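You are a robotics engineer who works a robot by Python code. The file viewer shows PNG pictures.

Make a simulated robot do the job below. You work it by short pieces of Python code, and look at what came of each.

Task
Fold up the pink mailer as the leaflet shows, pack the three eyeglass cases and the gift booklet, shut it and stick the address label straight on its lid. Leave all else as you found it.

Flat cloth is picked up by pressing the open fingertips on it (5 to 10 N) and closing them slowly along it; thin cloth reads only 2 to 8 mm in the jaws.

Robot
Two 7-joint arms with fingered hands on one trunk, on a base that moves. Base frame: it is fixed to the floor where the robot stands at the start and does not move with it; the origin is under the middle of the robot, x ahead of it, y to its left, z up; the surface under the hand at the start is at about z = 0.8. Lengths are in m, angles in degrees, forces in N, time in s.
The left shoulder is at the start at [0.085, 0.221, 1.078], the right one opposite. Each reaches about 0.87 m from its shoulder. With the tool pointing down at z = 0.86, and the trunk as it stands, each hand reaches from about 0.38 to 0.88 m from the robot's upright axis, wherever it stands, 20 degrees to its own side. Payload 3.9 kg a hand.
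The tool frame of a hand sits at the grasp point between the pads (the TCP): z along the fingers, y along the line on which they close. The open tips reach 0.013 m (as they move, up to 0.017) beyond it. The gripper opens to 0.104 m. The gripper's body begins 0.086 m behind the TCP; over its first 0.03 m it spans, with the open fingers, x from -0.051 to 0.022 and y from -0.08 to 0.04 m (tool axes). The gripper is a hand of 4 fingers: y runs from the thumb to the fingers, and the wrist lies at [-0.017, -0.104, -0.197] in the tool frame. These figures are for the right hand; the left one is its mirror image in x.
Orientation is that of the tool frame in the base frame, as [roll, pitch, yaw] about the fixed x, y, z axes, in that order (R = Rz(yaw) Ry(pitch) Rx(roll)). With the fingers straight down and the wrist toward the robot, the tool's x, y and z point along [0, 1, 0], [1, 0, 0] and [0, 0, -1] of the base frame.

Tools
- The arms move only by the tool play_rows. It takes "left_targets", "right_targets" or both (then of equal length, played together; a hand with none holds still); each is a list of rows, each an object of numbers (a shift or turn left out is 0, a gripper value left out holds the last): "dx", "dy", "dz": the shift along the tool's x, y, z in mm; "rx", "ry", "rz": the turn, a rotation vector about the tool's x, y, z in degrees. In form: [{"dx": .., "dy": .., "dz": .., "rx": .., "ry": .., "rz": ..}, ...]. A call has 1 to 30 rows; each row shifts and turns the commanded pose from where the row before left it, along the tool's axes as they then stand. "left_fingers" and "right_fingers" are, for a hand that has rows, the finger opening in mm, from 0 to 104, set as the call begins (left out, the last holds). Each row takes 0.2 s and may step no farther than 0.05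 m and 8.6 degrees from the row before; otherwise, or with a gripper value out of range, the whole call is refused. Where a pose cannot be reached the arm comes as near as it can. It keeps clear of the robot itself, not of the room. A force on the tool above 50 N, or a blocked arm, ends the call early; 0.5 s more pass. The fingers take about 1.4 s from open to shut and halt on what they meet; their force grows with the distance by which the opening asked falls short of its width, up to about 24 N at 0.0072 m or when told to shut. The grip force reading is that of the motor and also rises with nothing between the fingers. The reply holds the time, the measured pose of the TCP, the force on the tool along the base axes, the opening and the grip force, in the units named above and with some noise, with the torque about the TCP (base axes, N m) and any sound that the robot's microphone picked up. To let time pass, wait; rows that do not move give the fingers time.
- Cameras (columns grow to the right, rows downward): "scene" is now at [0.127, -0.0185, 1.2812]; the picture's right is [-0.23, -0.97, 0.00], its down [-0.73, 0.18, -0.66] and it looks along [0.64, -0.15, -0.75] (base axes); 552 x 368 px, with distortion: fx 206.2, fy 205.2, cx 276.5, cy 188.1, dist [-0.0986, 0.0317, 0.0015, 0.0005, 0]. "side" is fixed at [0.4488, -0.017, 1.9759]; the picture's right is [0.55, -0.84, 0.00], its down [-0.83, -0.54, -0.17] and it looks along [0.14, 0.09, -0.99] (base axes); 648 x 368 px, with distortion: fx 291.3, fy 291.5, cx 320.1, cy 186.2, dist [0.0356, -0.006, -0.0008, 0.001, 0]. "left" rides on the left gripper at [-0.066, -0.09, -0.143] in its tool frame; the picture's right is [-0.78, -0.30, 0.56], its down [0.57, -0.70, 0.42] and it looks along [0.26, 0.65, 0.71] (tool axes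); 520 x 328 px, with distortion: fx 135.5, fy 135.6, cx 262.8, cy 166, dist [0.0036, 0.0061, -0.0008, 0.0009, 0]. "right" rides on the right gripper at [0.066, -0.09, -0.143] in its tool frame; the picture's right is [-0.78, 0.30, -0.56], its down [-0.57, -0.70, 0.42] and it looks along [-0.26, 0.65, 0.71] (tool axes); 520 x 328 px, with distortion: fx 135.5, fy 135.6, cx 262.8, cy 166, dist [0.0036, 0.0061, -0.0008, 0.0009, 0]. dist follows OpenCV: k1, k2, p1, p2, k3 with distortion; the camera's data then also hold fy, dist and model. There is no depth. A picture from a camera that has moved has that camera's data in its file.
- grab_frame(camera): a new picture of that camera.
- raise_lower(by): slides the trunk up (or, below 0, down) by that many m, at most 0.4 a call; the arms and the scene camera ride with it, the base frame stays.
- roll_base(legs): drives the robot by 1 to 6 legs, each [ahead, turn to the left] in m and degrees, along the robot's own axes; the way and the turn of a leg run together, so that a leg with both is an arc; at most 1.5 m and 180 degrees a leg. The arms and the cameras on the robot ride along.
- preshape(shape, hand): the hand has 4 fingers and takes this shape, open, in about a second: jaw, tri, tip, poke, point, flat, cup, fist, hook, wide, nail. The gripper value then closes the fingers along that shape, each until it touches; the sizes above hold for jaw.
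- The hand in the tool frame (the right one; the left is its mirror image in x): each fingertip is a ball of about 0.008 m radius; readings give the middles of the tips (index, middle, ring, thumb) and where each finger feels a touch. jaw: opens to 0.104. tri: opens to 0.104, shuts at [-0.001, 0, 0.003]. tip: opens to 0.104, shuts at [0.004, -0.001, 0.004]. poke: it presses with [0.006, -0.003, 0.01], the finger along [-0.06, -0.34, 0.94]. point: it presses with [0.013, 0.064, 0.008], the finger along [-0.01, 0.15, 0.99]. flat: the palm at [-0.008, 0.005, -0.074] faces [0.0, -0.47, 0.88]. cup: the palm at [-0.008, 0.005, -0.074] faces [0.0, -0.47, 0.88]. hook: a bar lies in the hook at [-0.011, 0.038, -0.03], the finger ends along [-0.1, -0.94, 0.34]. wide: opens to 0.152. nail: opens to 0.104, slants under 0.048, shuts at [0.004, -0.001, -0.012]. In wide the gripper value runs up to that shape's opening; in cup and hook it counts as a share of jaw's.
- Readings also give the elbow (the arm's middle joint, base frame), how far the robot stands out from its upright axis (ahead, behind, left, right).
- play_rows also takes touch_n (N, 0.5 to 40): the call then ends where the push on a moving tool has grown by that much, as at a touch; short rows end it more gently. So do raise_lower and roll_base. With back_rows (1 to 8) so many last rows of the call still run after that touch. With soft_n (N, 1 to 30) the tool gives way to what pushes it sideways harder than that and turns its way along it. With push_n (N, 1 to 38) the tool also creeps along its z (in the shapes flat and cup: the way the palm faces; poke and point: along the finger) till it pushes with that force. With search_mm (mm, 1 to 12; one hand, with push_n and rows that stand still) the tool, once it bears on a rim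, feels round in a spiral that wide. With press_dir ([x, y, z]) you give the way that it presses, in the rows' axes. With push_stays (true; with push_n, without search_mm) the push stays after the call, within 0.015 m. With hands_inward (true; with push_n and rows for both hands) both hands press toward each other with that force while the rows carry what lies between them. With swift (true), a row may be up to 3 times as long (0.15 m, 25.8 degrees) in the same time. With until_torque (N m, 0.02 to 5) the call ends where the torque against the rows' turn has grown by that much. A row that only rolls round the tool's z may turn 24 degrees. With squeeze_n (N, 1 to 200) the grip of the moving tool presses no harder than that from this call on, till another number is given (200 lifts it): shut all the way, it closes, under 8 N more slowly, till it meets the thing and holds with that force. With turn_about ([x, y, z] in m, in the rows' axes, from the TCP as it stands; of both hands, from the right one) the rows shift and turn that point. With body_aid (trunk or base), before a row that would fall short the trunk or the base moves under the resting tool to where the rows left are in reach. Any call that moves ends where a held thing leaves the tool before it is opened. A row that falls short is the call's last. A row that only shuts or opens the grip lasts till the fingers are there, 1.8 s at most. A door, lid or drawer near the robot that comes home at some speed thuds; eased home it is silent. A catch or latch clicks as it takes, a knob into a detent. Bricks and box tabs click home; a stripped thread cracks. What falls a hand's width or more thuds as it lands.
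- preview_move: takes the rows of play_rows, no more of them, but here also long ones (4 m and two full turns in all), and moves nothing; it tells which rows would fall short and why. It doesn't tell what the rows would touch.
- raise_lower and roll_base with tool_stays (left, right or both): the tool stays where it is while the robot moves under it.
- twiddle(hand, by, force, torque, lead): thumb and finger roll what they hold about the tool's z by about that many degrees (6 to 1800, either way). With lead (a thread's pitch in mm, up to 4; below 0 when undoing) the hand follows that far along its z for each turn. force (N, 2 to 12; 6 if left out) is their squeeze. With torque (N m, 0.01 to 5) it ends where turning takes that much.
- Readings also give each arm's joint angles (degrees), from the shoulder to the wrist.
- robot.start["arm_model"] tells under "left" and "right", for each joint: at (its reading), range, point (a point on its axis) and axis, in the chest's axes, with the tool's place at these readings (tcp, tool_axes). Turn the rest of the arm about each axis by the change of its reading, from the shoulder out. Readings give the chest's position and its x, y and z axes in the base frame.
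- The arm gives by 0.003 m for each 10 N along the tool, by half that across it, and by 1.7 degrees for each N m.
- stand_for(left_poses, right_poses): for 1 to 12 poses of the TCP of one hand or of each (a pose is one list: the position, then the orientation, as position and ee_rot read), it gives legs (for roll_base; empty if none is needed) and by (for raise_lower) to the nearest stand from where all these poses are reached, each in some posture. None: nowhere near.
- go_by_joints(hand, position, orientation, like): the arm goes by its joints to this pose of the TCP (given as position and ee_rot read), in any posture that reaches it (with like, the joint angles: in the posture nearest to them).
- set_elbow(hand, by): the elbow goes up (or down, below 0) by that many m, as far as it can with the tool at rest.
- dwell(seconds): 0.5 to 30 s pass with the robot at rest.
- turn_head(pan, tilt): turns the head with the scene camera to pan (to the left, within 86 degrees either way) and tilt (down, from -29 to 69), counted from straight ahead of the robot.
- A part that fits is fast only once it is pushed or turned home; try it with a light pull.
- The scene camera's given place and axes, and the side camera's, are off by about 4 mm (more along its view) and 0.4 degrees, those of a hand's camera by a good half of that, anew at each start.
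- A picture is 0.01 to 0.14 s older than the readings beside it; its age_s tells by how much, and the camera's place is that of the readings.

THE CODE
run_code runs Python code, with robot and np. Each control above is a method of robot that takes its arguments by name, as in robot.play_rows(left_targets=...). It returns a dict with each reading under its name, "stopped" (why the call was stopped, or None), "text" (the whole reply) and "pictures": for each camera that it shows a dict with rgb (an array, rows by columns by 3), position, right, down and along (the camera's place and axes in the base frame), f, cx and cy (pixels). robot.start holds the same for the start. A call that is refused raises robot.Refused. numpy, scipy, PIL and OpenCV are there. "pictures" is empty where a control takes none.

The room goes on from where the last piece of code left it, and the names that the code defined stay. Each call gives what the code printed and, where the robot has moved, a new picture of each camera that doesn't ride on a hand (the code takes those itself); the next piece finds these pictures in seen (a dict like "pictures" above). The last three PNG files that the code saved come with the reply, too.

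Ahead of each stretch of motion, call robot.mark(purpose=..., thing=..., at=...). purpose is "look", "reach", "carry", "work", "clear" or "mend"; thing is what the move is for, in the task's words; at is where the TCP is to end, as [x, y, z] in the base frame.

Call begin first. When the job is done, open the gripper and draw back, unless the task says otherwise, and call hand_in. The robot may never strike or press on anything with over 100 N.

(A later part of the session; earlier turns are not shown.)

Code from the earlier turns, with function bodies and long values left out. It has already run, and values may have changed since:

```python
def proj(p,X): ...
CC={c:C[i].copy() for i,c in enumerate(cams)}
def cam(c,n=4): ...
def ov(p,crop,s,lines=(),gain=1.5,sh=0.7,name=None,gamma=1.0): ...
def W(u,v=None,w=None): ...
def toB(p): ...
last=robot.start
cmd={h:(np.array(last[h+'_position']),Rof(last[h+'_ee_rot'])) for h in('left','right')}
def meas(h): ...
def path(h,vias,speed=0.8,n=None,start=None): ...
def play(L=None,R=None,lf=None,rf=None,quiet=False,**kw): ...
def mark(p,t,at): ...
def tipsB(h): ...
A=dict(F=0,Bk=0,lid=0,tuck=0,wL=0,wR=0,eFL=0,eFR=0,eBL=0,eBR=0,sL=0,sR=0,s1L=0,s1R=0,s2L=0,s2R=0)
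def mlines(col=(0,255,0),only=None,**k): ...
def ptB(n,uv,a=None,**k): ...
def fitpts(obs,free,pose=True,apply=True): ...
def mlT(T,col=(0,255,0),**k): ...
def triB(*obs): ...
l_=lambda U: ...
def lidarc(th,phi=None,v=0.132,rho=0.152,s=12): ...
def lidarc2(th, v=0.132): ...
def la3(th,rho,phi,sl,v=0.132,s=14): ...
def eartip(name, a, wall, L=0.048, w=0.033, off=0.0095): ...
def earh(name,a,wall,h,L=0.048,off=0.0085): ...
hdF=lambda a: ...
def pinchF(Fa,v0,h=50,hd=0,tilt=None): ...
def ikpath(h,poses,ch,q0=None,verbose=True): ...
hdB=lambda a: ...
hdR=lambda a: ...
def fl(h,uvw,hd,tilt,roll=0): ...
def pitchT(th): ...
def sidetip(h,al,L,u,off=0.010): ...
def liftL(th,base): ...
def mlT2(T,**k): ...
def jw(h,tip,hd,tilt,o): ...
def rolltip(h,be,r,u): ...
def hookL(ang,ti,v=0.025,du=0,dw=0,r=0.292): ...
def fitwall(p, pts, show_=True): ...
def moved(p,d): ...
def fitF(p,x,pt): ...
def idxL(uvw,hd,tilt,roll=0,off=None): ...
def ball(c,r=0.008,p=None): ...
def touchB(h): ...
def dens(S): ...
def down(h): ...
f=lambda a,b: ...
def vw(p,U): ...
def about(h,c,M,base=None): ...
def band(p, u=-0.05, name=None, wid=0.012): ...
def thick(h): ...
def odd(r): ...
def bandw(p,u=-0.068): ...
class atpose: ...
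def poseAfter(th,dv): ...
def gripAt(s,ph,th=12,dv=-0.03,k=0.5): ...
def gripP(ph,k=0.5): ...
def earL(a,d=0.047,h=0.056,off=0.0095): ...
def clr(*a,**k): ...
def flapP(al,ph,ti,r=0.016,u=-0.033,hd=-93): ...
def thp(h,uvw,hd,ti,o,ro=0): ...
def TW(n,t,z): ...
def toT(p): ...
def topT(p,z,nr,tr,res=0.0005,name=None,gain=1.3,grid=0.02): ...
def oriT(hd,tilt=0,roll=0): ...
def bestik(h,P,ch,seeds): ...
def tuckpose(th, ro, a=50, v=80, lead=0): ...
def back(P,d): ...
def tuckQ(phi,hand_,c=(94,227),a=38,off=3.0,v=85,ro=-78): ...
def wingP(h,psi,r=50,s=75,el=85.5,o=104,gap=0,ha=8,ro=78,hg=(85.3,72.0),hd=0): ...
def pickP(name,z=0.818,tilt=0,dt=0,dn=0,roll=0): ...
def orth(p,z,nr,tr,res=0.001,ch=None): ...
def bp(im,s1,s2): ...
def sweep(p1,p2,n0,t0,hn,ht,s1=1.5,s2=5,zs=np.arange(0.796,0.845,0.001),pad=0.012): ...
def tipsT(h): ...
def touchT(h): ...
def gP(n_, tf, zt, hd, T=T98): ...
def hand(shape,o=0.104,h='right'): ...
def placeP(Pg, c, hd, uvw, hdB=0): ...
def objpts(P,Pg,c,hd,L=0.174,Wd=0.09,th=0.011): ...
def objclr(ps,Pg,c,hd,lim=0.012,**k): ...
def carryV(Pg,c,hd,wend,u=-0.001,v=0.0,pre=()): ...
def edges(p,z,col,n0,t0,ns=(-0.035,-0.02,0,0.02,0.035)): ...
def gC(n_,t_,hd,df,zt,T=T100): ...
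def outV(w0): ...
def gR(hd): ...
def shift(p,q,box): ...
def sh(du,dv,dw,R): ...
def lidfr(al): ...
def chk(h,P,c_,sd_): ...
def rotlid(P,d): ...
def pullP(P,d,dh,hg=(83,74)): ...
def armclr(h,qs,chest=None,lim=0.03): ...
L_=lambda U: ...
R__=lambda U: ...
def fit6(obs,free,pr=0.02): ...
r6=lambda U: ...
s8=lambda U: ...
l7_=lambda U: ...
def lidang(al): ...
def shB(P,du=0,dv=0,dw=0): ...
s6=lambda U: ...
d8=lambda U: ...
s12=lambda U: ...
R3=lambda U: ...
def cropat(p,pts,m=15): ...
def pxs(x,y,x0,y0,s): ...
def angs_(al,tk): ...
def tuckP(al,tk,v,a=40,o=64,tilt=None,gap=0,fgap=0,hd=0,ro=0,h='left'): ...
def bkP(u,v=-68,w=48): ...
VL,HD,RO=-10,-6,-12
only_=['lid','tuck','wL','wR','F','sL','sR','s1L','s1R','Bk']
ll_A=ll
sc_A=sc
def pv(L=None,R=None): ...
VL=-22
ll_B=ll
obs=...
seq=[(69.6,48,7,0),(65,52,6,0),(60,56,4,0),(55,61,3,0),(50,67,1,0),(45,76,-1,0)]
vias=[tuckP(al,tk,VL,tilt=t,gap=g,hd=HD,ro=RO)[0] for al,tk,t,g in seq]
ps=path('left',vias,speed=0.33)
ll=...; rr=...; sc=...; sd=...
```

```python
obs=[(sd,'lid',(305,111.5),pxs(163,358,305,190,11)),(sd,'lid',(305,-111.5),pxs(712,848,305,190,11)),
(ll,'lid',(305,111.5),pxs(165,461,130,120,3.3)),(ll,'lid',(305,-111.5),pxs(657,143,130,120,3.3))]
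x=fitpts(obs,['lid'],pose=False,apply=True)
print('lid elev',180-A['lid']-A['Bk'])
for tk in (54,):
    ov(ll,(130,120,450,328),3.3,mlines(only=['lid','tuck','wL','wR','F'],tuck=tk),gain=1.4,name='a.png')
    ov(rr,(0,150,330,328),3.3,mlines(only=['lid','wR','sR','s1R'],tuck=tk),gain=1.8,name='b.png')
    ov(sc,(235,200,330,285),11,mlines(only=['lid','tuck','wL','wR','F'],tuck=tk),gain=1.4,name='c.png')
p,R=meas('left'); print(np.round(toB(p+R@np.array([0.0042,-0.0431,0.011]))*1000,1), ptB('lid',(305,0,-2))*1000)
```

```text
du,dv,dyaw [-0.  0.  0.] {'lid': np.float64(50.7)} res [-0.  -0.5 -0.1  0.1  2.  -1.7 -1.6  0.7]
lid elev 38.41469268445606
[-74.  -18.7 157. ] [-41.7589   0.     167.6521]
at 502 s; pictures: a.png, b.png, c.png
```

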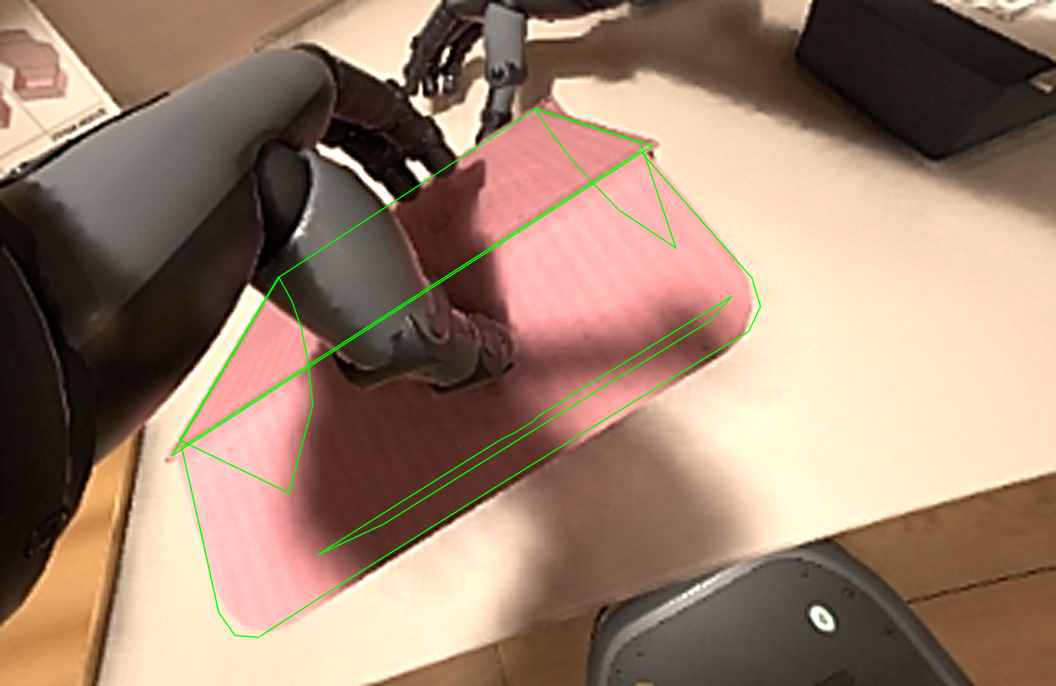

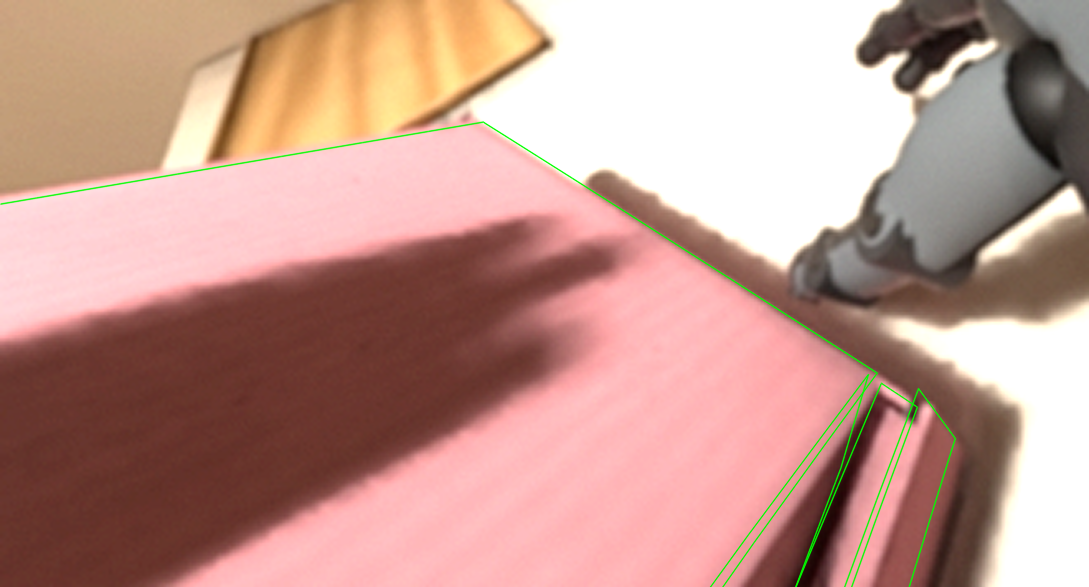

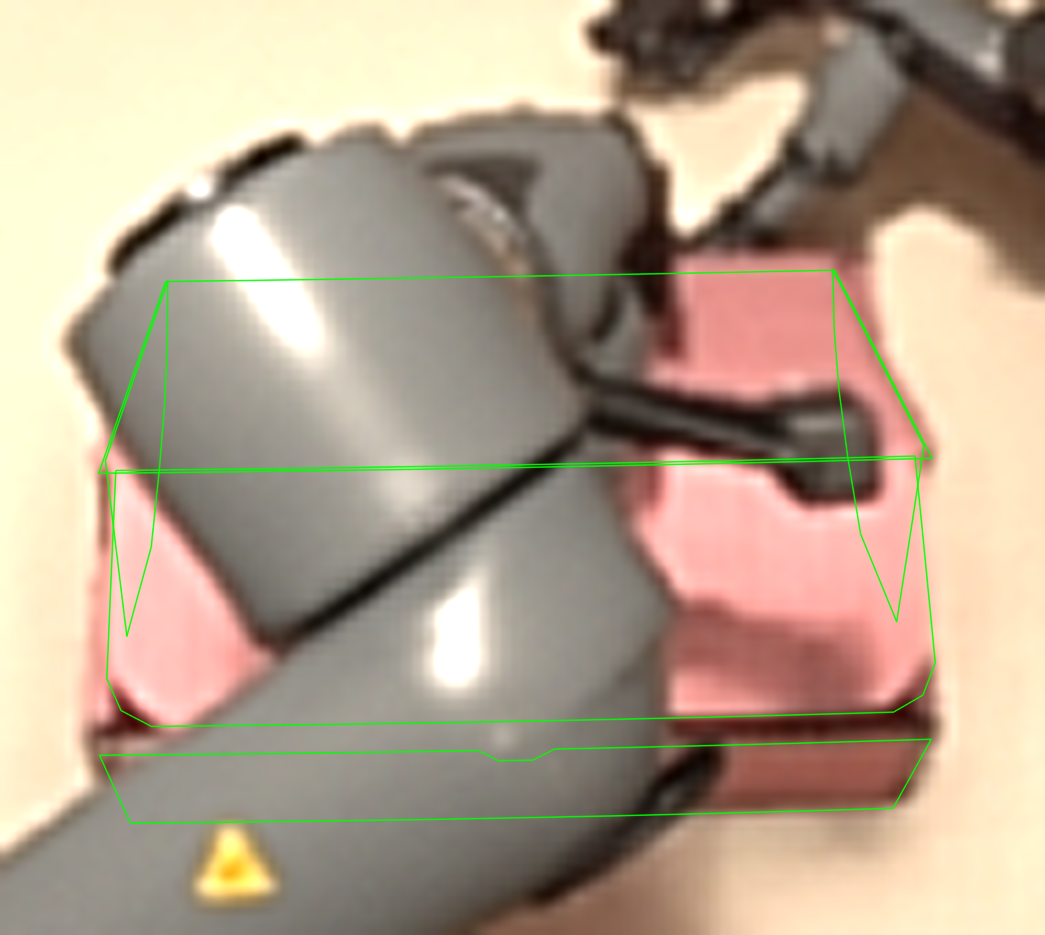

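```python
A['tuck']=54
seq=[(39.5,53,45,4),(40,53,56,4),(40,62,56,4),(39.5,73,54,3),(38.5,85,51,3),(37,96,48,3)]
vias=[]
for al,tk,a,fg in seq:
    P,t,b,T=tuckP(al,tk,VL,a=a,fgap=fg,hd=HD,ro=RO,o=64)
    print(al,tk,a,'tilt',round(t,1),'b',b,'thumb',np.round(T),'tcp',np.round(toB(P[0])*1000)); vias.append(P)
clr('left',vias,'jaw',0.064,lim=0.008,angs=[angs_(s[0],s[1]) for s in seq],other=('right','jaw',0.077,cmd['right']))
ps=path('left',vias,speed=0.3); print(len(ps)); pv(L=ps)
# quasi-static check of the thumb path
from scipy.optimize import minimize
def simq(Ts,Fs,mu,al0=38.4,tk0=54.,kl=0.0040,fl=0.045,kt=0.0014,ft=0.05,tr=48,lr=70):
    H=np.array([77,72.5]);al,tk=al0,tk0;out=[];aprev=None;Fn=1.5
    def geo(al,tk,T,F):
        a_=np.radians(al);e=np.array([-np.cos(a_),np.sin(a_)]);n=np.array([np.sin(a_),np.cos(a_)]);K=H+154*e
        b_=np.radians(al-tk);et=np.array([-np.cos(b_),np.sin(b_)]);nt=np.array([np.sin(b_),np.cos(b_)])
        return (T-K)@et,(T-K)@nt-10,(F-H)@n-11.5
    for T,F in zip(Ts,Fs):
        if aprev is None: aprev=geo(al,tk,T,F)[0]
        for it in range(3):
            def U(x):
                a,g,gf=geo(x[0],x[1],T,F); sm=lambda z:np.sqrt(z*z+1e-3)
                return 17.45*(0.5*kl*(lr-x[0])**2+0.5*kt*(x[1]-tr)**2+fl*sm(x[0]-al)+ft*sm(x[1]-tk))+0.5*20*min(g,0)**2+0.5*20*min(gf,0)**2+mu*Fn*sm(a-aprev)
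            x=minimize(U,[al,tk],method='Nelder-Mead',options=dict(xatol=1e-3,fatol=1e-5,initial_simplex=[[al,tk],[al-.3,tk],[al,tk+.5]])).x
            a,g,gf=geo(x[0],x[1],T,F); Fn=0.5*Fn+0.5*20*max(-g,0)
        al,tk=x;aprev=a;out.append((round(al,1),round(tk),round(a),round(Fn,1),round(20*max(-gf,0),1)))
    return out
def digits(ps):
    T=np.array([toB(p+R@np.array([0,-0.040,0.002]))[[0,2]]*1000 for p,R in ps]);F=np.array([toB(p+R@np.array([0.011,0.040,0.003]))[[0,2]]*1000 for p,R in ps]); return T,F
pd=[cmd['left']]+path('left',vias,n=70)
T_,F_=digits(pd)
for mu in (0.2,0.5):
    for kl,fl in ((0.004,0.045),(0.002,0.05)):
        o=simq(T_,F_,mu,kl=kl,fl=fl); print(mu,kl,[tuple(float(z) for z in q) for q in o[::10]])
```

```text
39.5 53 45 tilt -5.5 b 32.5 thumb [-86. -22. 167.] tcp [-47. -27. 166.]
40 53 56 tilt 1.9 b 19.0 thumb [-96. -22. 166.] tcp [-57. -25. 170.]
40 62 56 tilt 7.9 b 19.75 thumb [-95. -22. 158.] tcp [-56. -25. 165.]
39.5 73 54 tilt 11.5 b 26.25 thumb [-91. -22. 147.] tcp [-52. -24. 157.]
38.5 85 51 tilt 13.6 b 36.0 thumb [-84. -22. 136.] tcp [-45. -24. 147.]
37 96 48 tilt 13.5 b 47.25 thumb [-77. -22. 127.] tcp [-39. -24. 138.]
    left ('index', 'lid') [(0, 5), (1, 5), (2, 5), (3, 4), (4, 4), (5, 4)]
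    left ('middle', 'lid') [(0, 3), (1, 3), (2, 3), (3, 2), (4, 2), (5, 2)]
    left ('ring', 'lid') [(0, 4), (1, 4), (2, 4), (3, 2), (4, 2), (5, 2)]
    left ('thumb', 'tuck') [(0, 0), (1, 0), (2, 0), (3, 0), (4, 0), (5, 0)]
11
  pv: every row is in reach
0.2 0.004 [(36.4, 54.0, 21.0, 2.0, 0.0), (38.2, 54.0, 38.0, 0.5, 0.0), (39.1, 54.0, 48.0, 0.5, 0.0), (39.7, 54.0, 54.0, 0.7, 0.0), (39.5, 58.0, 54.0, 1.2, 0.0), (39.3, 65.0, 53.0, 1.4, 0.0), (38.9, 79.0, 52.0, 1.9, 0.6), (36.6, 99.0, 47.0, 2.7, 1.9)]
0.2 0.002 [(36.4, 54.0, 21.0, 1.4, 0.0), (38.2, 54.0, 38.0, 0.1, 0.0), (39.0, 54.0, 48.0, 0.1, 0.0), (39.5, 54.0, 53.0, 0.4, 0.0), (38.2, 54.0, 51.0, 1.0, 0.0), (35.5, 55.0, 46.0, 1.1, 0.0), (29.2, 55.0, 30.0, 1.4, 0.0), (18.3, 55.0, 3.0, 2.4, 0.0)]
0.5 0.004 [(36.5, 54.0, 21.0, 2.7, 0.0), (38.2, 54.0, 38.0, 0.4, 0.0), (39.1, 54.0, 48.0, 0.4, 0.0), (39.6, 54.0, 54.0, 0.6, 0.0), (39.5, 58.0, 54.0, 1.2, 0.0), (39.4, 65.0, 54.0, 1.4, 0.0), (38.9, 79.0, 52.0, 2.0, 1.4), (36.6, 99.0, 47.0, 2.9, 3.3)]
0.5 0.002 [(36.4, 54.0, 21.0, 2.1, 0.0), (38.2, 54.0, 38.0, 0.1, 0.0), (39.0, 54.0, 48.0, 0.1, 0.0), (39.5, 54.0, 53.0, 0.4, 0.0), (39.1, 57.0, 53.0, 1.3, 0.0), (38.9, 64.0, 52.0, 1.5, 0.0), (38.9, 79.0, 52.0, 2.0, 0.4), (36.6, 99.0, 47.0, 2.9, 2.7)]
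at 502 s; pictures: scene, side
```

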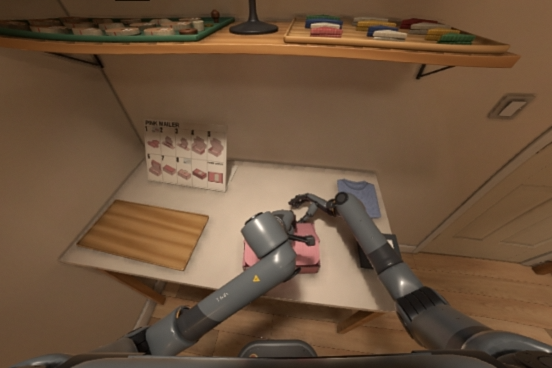

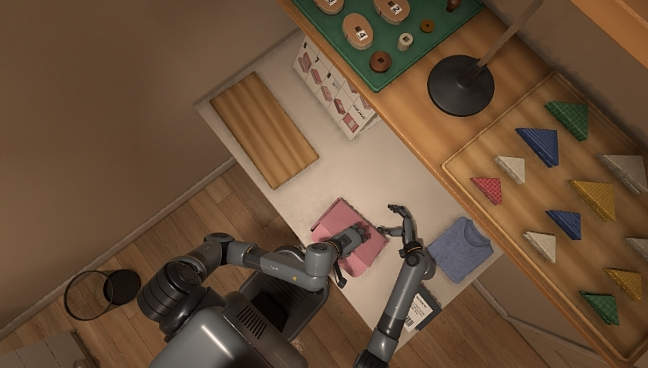

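```python
seq=[(40,54,45,-3),(40.5,55,57,2),(40.5,63,57,6),(40,74,55,10)]
vias=[tuckP(al,tk,VL,a=a,tilt=t,hd=HD,ro=RO,o=64)[0] for al,tk,a,t in seq]
clr('left',vias,'jaw',0.064,lim=0.008,angs=[angs_(s[0],s[1]) for s in seq],other=('right','jaw',0.077,cmd['right']))
ps=path('left',vias,speed=0.3); print(len(ps))
mark('work','tuck of the lid',ps[-1][0])
r=play(L=ps+[ps[-1]]*2)
print(np.round(tipsB('left'),1))
ll=cam('left');sc=cam('scene');sd=cam('side');rr=cam('right')
an=angs_(40,74)
ov(ll,(130,120,450,328),3.3,mlines(only=['lid','tuck','F'],**an),gain=1.4,name='a.png')
ov(sd,(305,190,400,280),11,mlines(only=['lid','tuck','F'],**an),gain=1.3,name='c.png')
```

```text
left ('index', 'lid') [(0, 8), (1, 3), (2, 2), (3, 2)]
    left ('middle', 'lid') [(0, 6), (1, 1), (2, 0), (3, 0)]
    left ('ring', 'lid') [(0, 7), (1, 2), (2, 1), (3, 0)]
    left ('thumb', 'tuck') [(0, 0), (1, 0), (2, 0), (3, 0)]
7
t 504.7 stopped None
  left B [-52.3 -22.9 157.3] err [-1.   1.3  1.7] ang 0.3 F [-0.2 -0.4  1.6] M [ 0.02  0.08 -0.05] w 0.0641 gf 0.1 q [  2.  21. -61. 124. -24. -74.  66.]
  right B [142.9 -63.1  50.4] err [ 0.  -0.6  1.7] ang 0.3 F [-0.6  0.4 -0.1] M [-0.03 -0.01  0.01] w 0.0799 gf 0.0 q [ 19.  19. -17.  75.  73. -49.   0.]
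  > left_mean force: [-1.28, 0.3, 1.61]
  > left_touch: [-, -, -, [0.0036, -0.0429, 0.0107]]
  > right_mean force: [-0.25, -0.28, 0.06]
  > left joints allow a turn about the tool's z of: [360.0, -50.0]
[[-14.2 -36.5 162.2]
 [-11.4 -16.2 157.9]
 [ -9.    6.1 156.3]
 [-92.3 -20.9 147.5]]
at 505 s; pictures: scene, side, a.png, c.png
```

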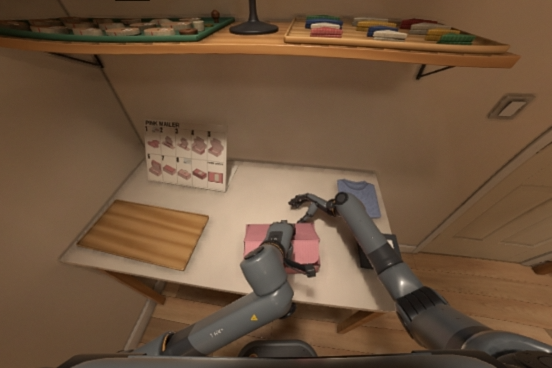

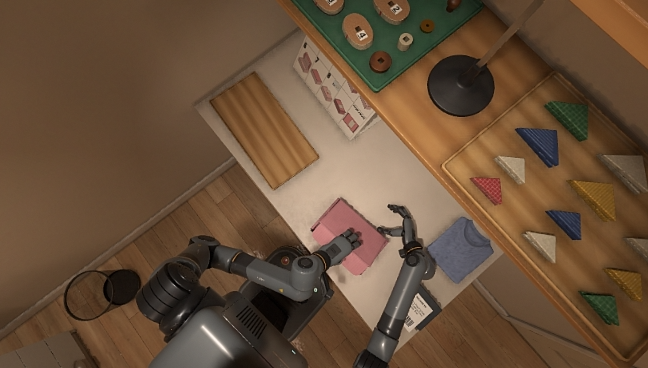

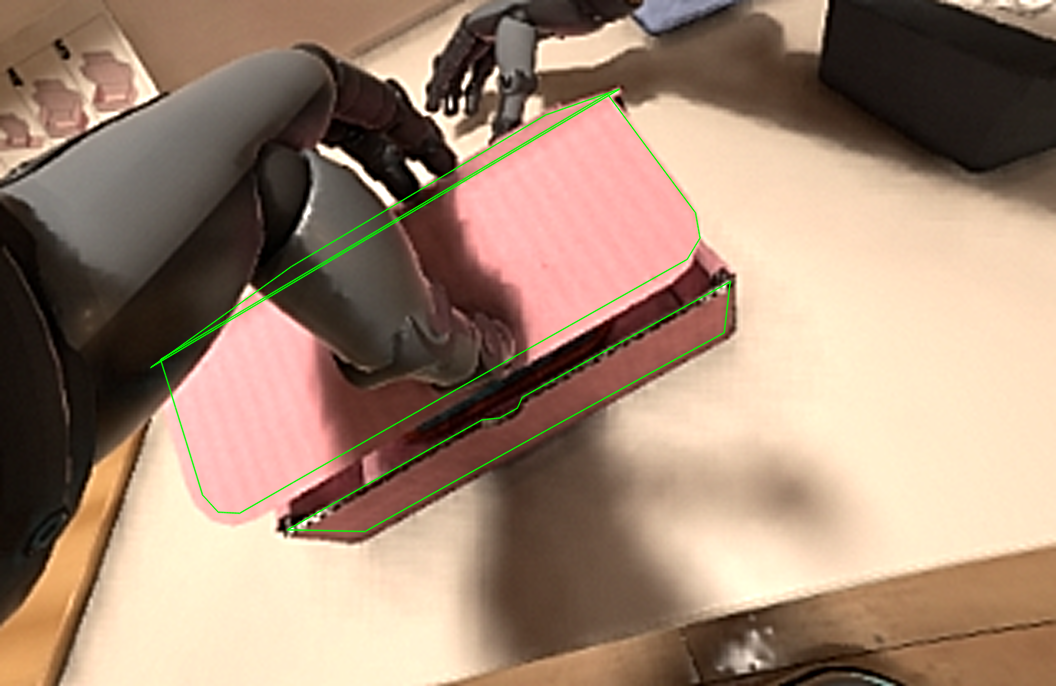

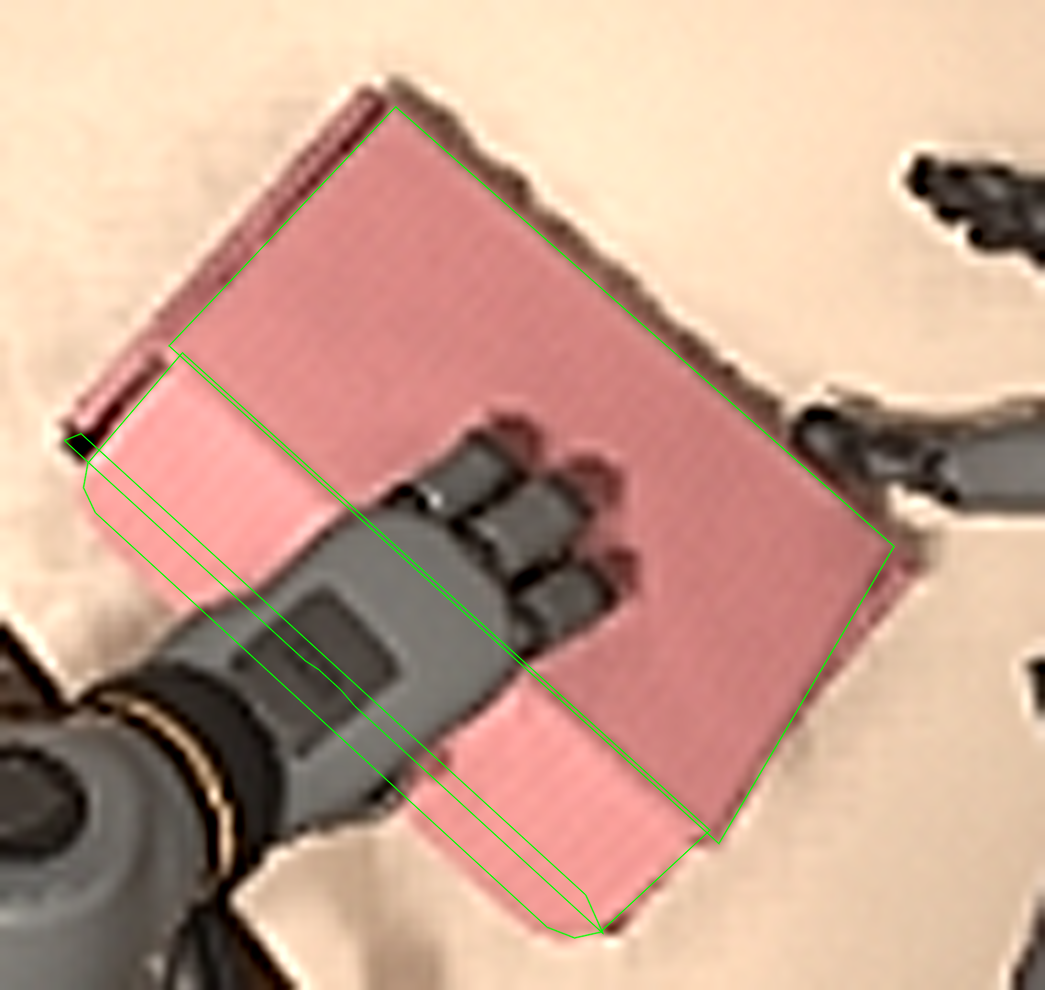

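```python
seq=[(39,85,52),(37,97,49),(33,105,46),(28,109,44)]
vias=[]
for al,tk,a in seq:
    P,t,b,T=tuckP(al,tk,VL,a=a,fgap=2,hd=HD,ro=RO,o=64)
    print(al,tk,a,'tilt',round(t,1),'b',b,'thumb',np.round(T),'tip',np.round(ptB('tuck',(372,0,-2),**angs_(al,tk))*1000)); vias.append(P)
clr('left',vias,'jaw',0.064,lim=0.008,angs=[angs_(s[0],s[1]) for s in seq],other=('right','jaw',0.077,cmd['right']))
ps=path('left',vias,speed=0.25); print(len(ps))
if pv(L=ps):
    mark('work','tuck of the lid',ps[-1][0])
    r=play(L=ps+[ps[-1]]*2)
    print(np.round(tipsB('left'),1))
    ll=cam('left');sc=cam('scene');sd=cam('side');rr=cam('right')
    an=angs_(28,109)
    ov(ll,(130,120,450,328),3.3,mlines(only=['lid','tuck','F'],**an),gain=1.4,name='a.png')
    ov(ll,(180,130,380,300),5,[],gain=1.7,name='b.png')
    ov(sd,(305,190,400,280),11,mlines(only=['lid','tuck','F'],**an),gain=1.3,name='c.png')
```

```text
39 85 52 tilt 13.1 b 36.0 thumb [-84. -22. 137.] tip [-89.   0. 121.]
37 97 49 tilt 13.7 b 48.0 thumb [-77. -22. 126.] tip [-79.   0. 106.]
33 105 46 tilt 14.4 b 57.75 thumb [-74. -22. 114.] tip [-72.   0.  92.]
28 109 44 tilt 17.0 b 62.75 thumb [-73. -22. 102.] tip [-69.   0.  78.]
    left ('index', 'lid') [(0, 3), (1, 3), (2, 3), (3, 3)]
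    left ('middle', 'lid') [(0, 1), (1, 1), (2, 1), (3, 0)]
    left ('ring', 'lid') [(0, 1), (1, 1), (2, 1), (3, 0)]
    left ('thumb', 'tuck') [(0, 0), (1, 0), (2, 0), (3, 0)]
6
  pv: every row is in reach
t 506.8 stopped None
  left B [-37.1 -22.  117.8] err [-1.4  1.1  3. ] ang 0.6 F [-3.2 -0.   3.6] M [ 0.03 -0.06 -0.03] w 0.0641 gf 5.2 q [ -1.  23. -62. 115. -36. -61.  75.]
  right B [143.3 -63.1  50.8] err [ 0.3 -0.6  2.1] ang 0.3 F [ 2.6 -0.3  0.7] M [-0.    0.01  0.04] w 0.0781 gf 0.1 q [ 19.  19. -17.  75.  73. -49.   0.]
  > left_mean force: [-3.38, 1.6, 3.74]
  > left_touch: [[-0.0081, 0.0318, 0.0089], [0.0147, 0.0389, 0.0121], [0.0338, 0.0364, 0.0043], [0.0006, -0.0365, 0.0066]]
  > right_mean force: [2.07, -0.36, 0.09]
  > right_touch: [-, -, -, [0.0044, -0.0545, 0.0041]]
  > left joints allow a turn about the tool's z of: [200.0, -50.0]
[[ -2.1 -34.5 126.7]
 [  4.4 -14.3 123.5]
 [  4.6   9.  123. ]
 [-76.4 -20.5 102.8]]
at 507 s; pictures: scene, side, a.png, b.png, c.png
```

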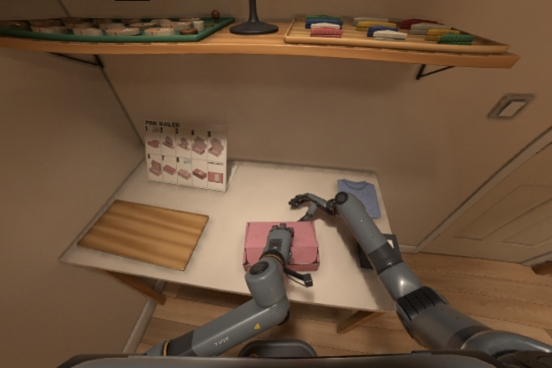

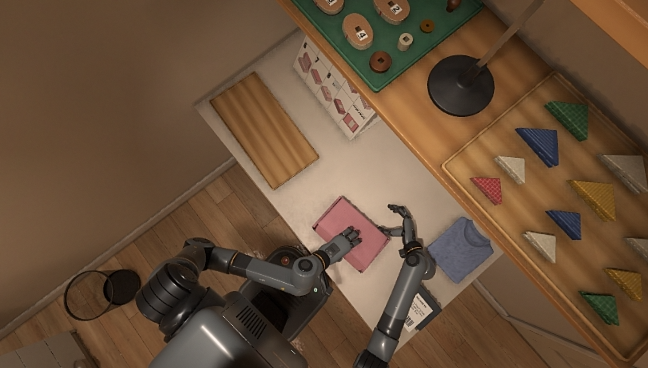

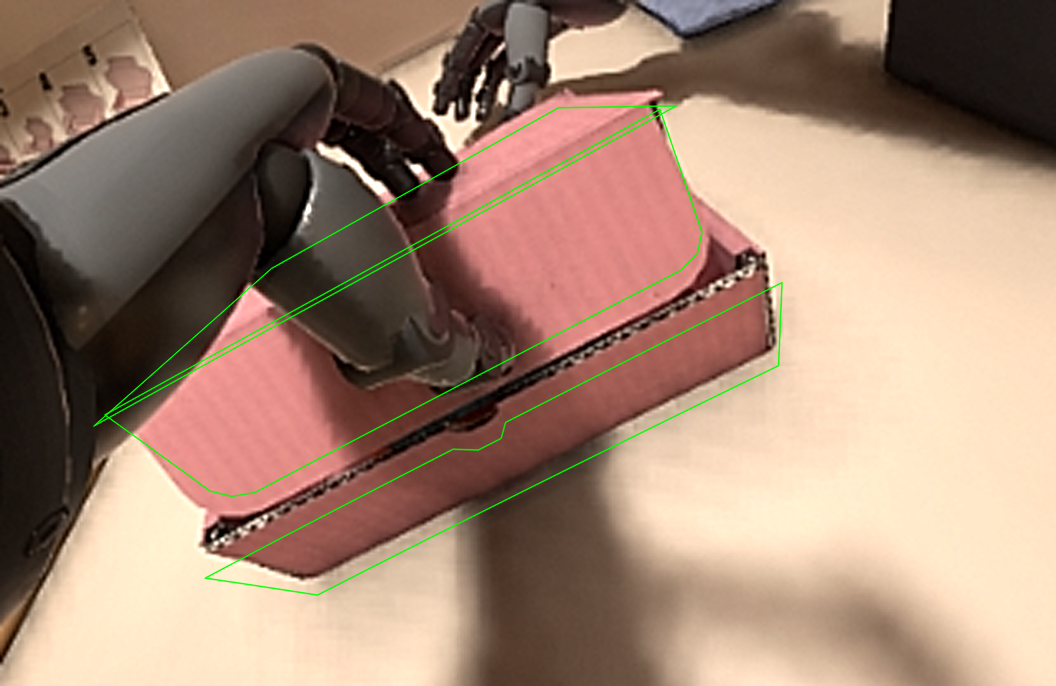

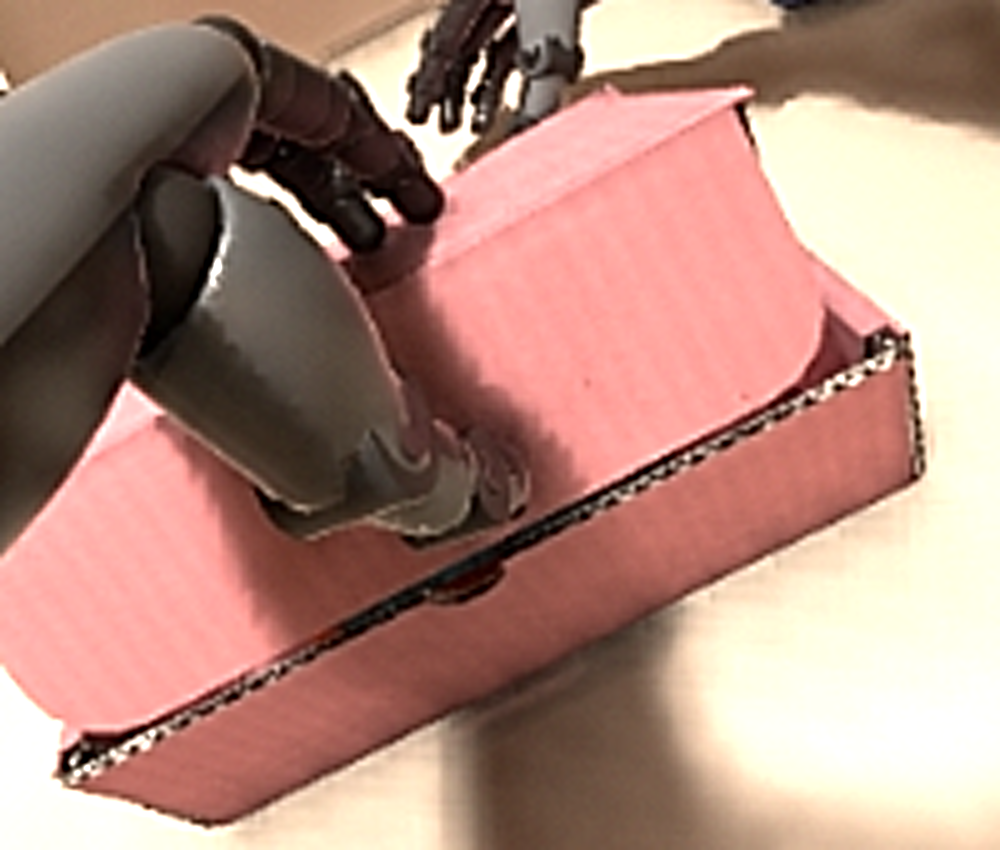

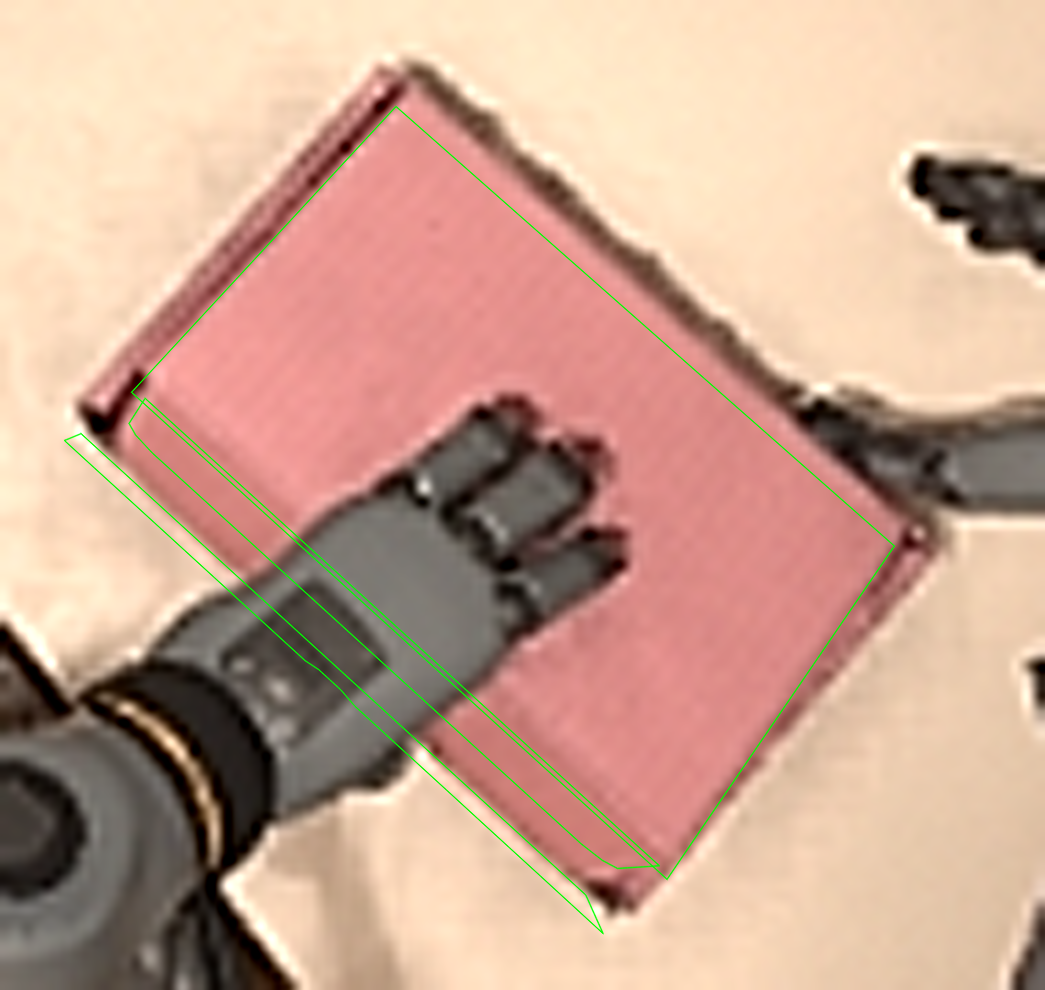

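```python
obs=[(sd,'Bk',(151.5,122,-1),pxs(388,62,305,190,11)),(sd,'Bk',(151.5,-122,-1),pxs(938,540,305,190,11)),(sd,'F',(-151.5,122,-1),pxs(80,410,305,190,11)),(sd,'F',(-151.5,-122,-1),pxs(628,908,305,190,11)),
(ll,'F',(-151.5,-122,-1),pxs(905,335,180,130,5)),(ll,'F',(-151.5,122,-1),pxs(62,775,180,130,5)),(ll,'F',(-79,122,-2),pxs(205,826,180,130,5)),(ll,'F',(-79,-122,-2),pxs(922,475,180,130,5)),
(ll,'Bk',(151.5,-122,-1),pxs(612,88,180,130,5)),(ll,'lid',(305,-111.5,-2),pxs(750,93,180,130,5))]
x=fitpts(obs,['lid','F'],apply=True)
print('lid elev',180-A['lid']-A['Bk'])
def linefit_tuck(p,pts,s_=371):
    best=[]
    for tk in np.arange(60,125,0.5):
        a,b=proj(p,W(np.array([ptB('tuck',(s_,-90,-2),tuck=tk),ptB('tuck',(s_,90,-2),tuck=tk)])))
        n=np.array([-(b-a)[1],(b-a)[0]]);n/=np.linalg.norm(n)
        best.append((abs(np.mean([(q-a)@n for q in pts])),tk))
    return min(best)
pts=[pxs(620,480,180,130,5),pxs(760,410,180,130,5),pxs(200,700,180,130,5)]
for s_ in (369,371,373): print(s_,linefit_tuck(ll,pts,s_))
A['tuck']=linefit_tuck(ll,pts)[1]
p,R=meas('left'); tch=last['left_touch']
for t_ in tch: print(np.round(toB(p+R@np.array(t_))*1000,1))
print('K',ptB('lid',(305,0,-2))*1000,'tip',ptB('tuck',(371,0,-2))*1000,'F',ptB('F',(-151.5,0,0))*1000, 'tuck a=44',ptB('tuck',(349,0,-2))*1000)
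print(np.round(tipsB('right'),1))
ov(ll,(180,130,380,300),5,mlines(only=['lid','tuck','F']),gain=1.5,name='a.png')
ov(sd,(305,190,400,280),11,mlines(only=['lid','tuck','F']),gain=1.3,name='b.png')
ov(sc,(235,210,330,280),11,mlines(only=['lid','tuck','F']),gain=1.3,name='c.png')
```

```text
du,dv,dyaw [ 8.56  0.04 -0.01] {'lid': np.float64(61.9), 'F': np.float64(88.3)} res [ 0.2  0.4 -0.2  0.6  0.1  0.1  0.1  0.3 -0.5  1.   0.4 -0.3  4.2  0.1 -1.1  1.2 -0.9  0.6 -0.4  0.2]
lid elev 27.268716706797633
369 (np.float64(0.02377817032601373), np.float64(90.5))
371 (np.float64(0.07915140837995516), np.float64(93.0))
373 (np.float64(0.059914047135262265), np.float64(95.5))
[-13.7 -33.3 120.5]
[ -3.6 -12.2 115. ]
[ -6.1   8.3 117.6]
[-78.6 -21.4 100.8]
K [-58.0908   0.     142.7086] tip [-86.5877   0.      82.0633] F [-80.203    0.      71.4969] tuck a=44 [-77.5453   0.     102.1191]
[[177.3 -43.   56.5]
 [180.7 -57.7  39.8]
 [184.2 -74.7  25.4]
 [ 89.  -70.2  49.2]]
at 507 s; pictures: a.png, b.png, c.png
```

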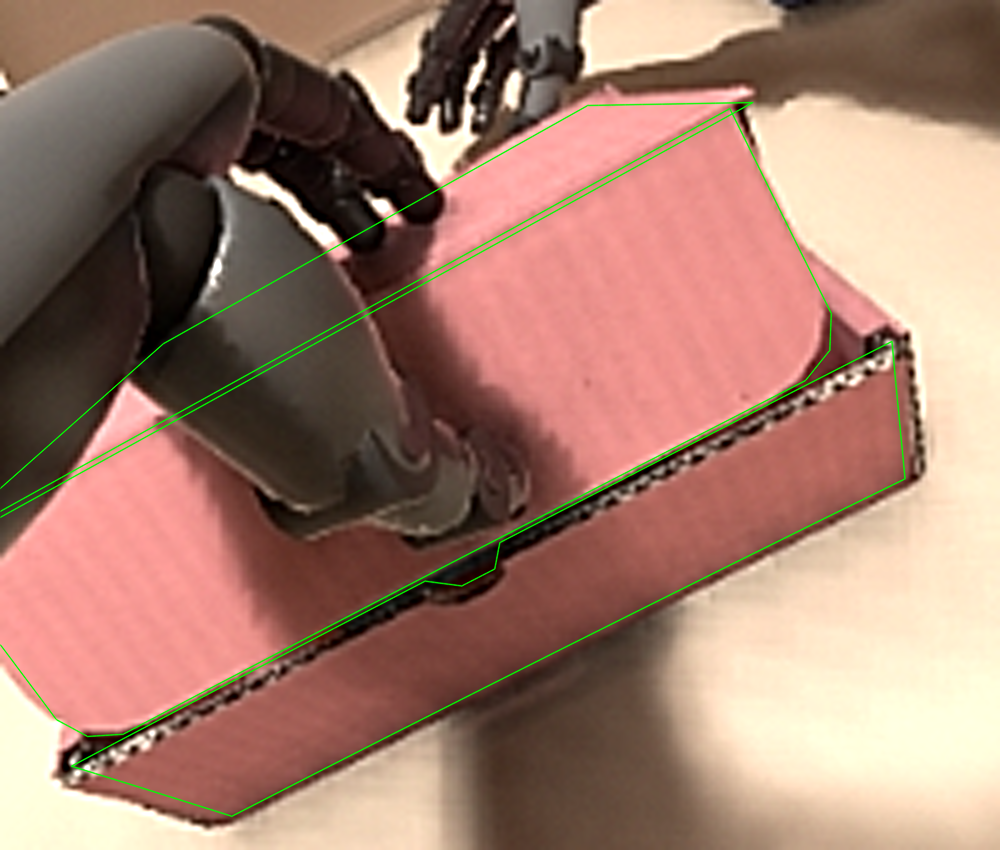

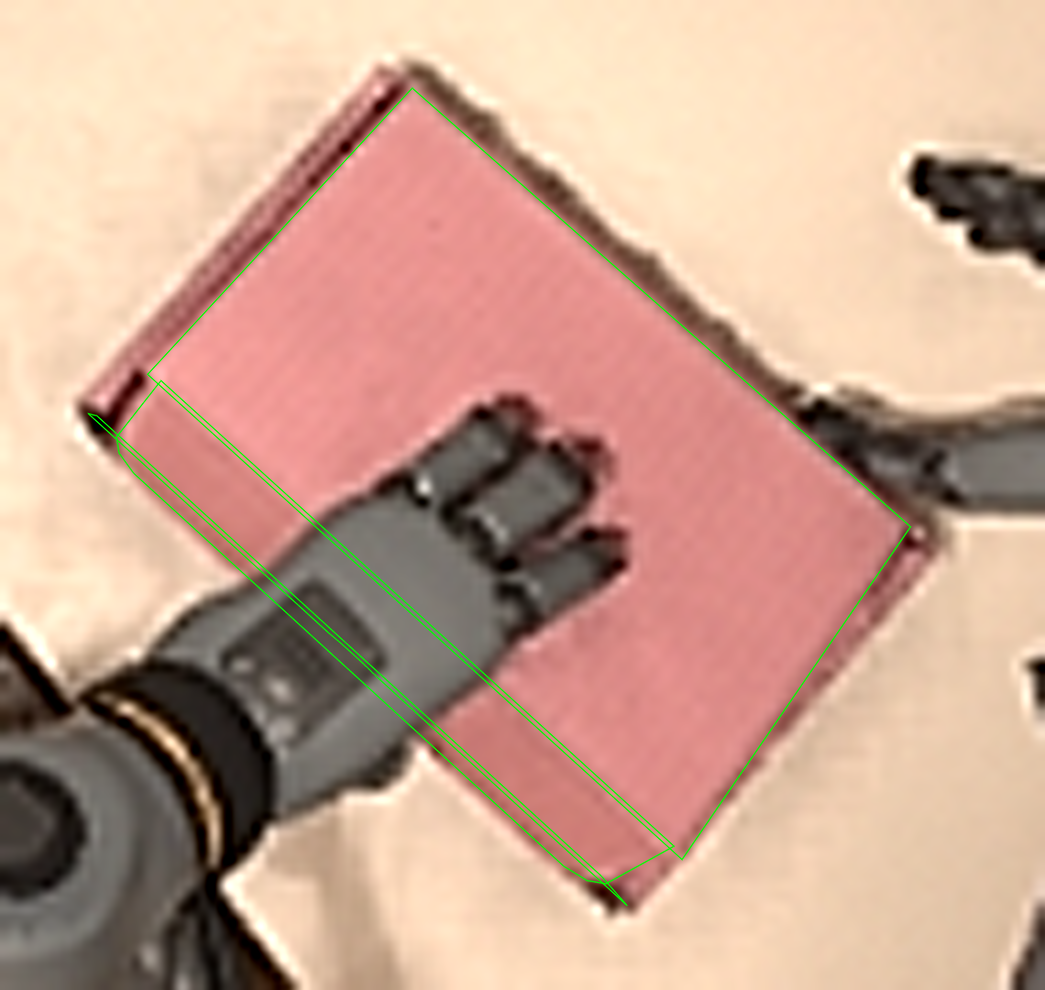

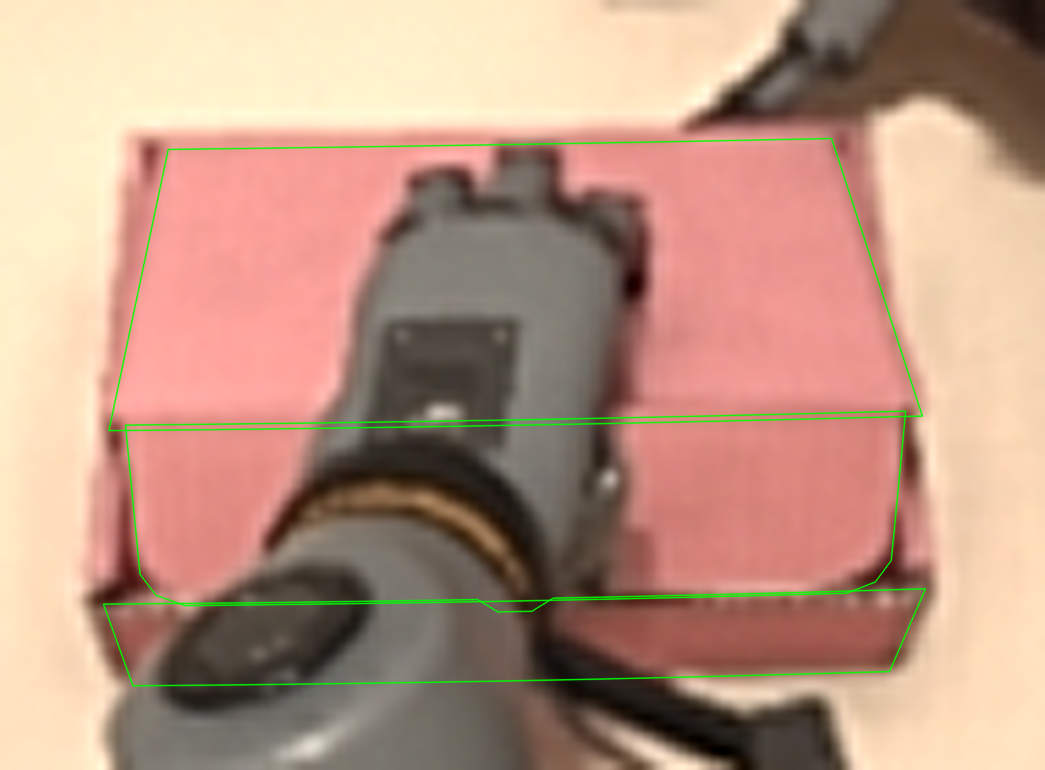

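```python
def relP(cur,tg,base=None,h='left'):
    b=base or cmd[h]
    return (b[0]+tg[0]-cur[0], tg[1]@cur[1].T@b[1])
Pc,t,b,T=tuckP(27.3,92.5,-21,a=45.5,fgap=0,hd=HD,ro=RO); print(t,b,T)
Pt,t,b,T=tuckP(28,106,-21,a=45.5,fgap=0,hd=HD,ro=RO); print(t,b,T, ptB('tuck',(371,0,-2),**angs_(28,106))*1000)
Pn=relP(Pc,Pt); print(np.round(toB(Pn[0])*1000-toB(cmd['left'][0])*1000,1))
ps=path('left',[Pn],n=4)
mark('work','tuck of the lid',ps[-1][0])
r=play(L=ps+[ps[-1]]*2)
print(np.round(tipsB('left'),1))
ll=cam('left');sc=cam('scene');sd=cam('side');rr=cam('right')
an=angs_(28,106)
ov(ll,(180,130,380,300),5,mlines(only=['lid','tuck','F'],**an),gain=1.5,name='a.png')
ov(sd,(305,190,400,280),11,mlines(only=['lid','F'],**an),gain=1.3,name='b.png')
ov(ll,(180,130,380,300),5,[],gain=1.5,name='c.png')
```

```text
17.117539598174673 50.5 [-85.7656 -21.     104.3654]
16.80283086924325 61.0 [-75.9036 -21.     100.9209] [-72.3406   0.      79.2056]
[ 9.9 -0.1 -3.6]
t 508.4 stopped None
  left B [-35.1 -21.5 112.8] err [-0.8  1.7  1.6] ang 0.5 F [-3.1 -0.3  3.3] M [ 0.08 -0.08 -0.06] w 0.0632 gf 2.2 q [  0.  22. -61. 114. -35. -60.  75.]
  right B [135.4 -64.4  49.8] err [ 1.  -1.8  1.1] ang 0.3 F [ 3.9  0.  -0.7] M [-0.01  0.02  0.07] w 0.0794 gf 0.2 q [ 19.  19. -17.  75.  73. -49.   0.]
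  > left_mean force: [-3.73, 0.75, 3.64]
  > left_touch: [-, [0.0146, 0.039, 0.0119], [0.0329, 0.0347, 0.0054], [0.0007, -0.0351, 0.0054]]
  > right_mean force: [4.27, -0.21, -0.4]
  > right_touch: [-, -, -, [0.0042, -0.0566, 0.0043]]
  > left joints allow a turn about the tool's z of: [210.0, -50.0]
[[ -0.1 -34.1 121.5]
 [  5.3 -12.9 118.5]
 [  6.8   9.4 117.7]
 [-74.5 -19.9  98. ]]
at 509 s; pictures: scene, side, a.png, b.png, c.png
```

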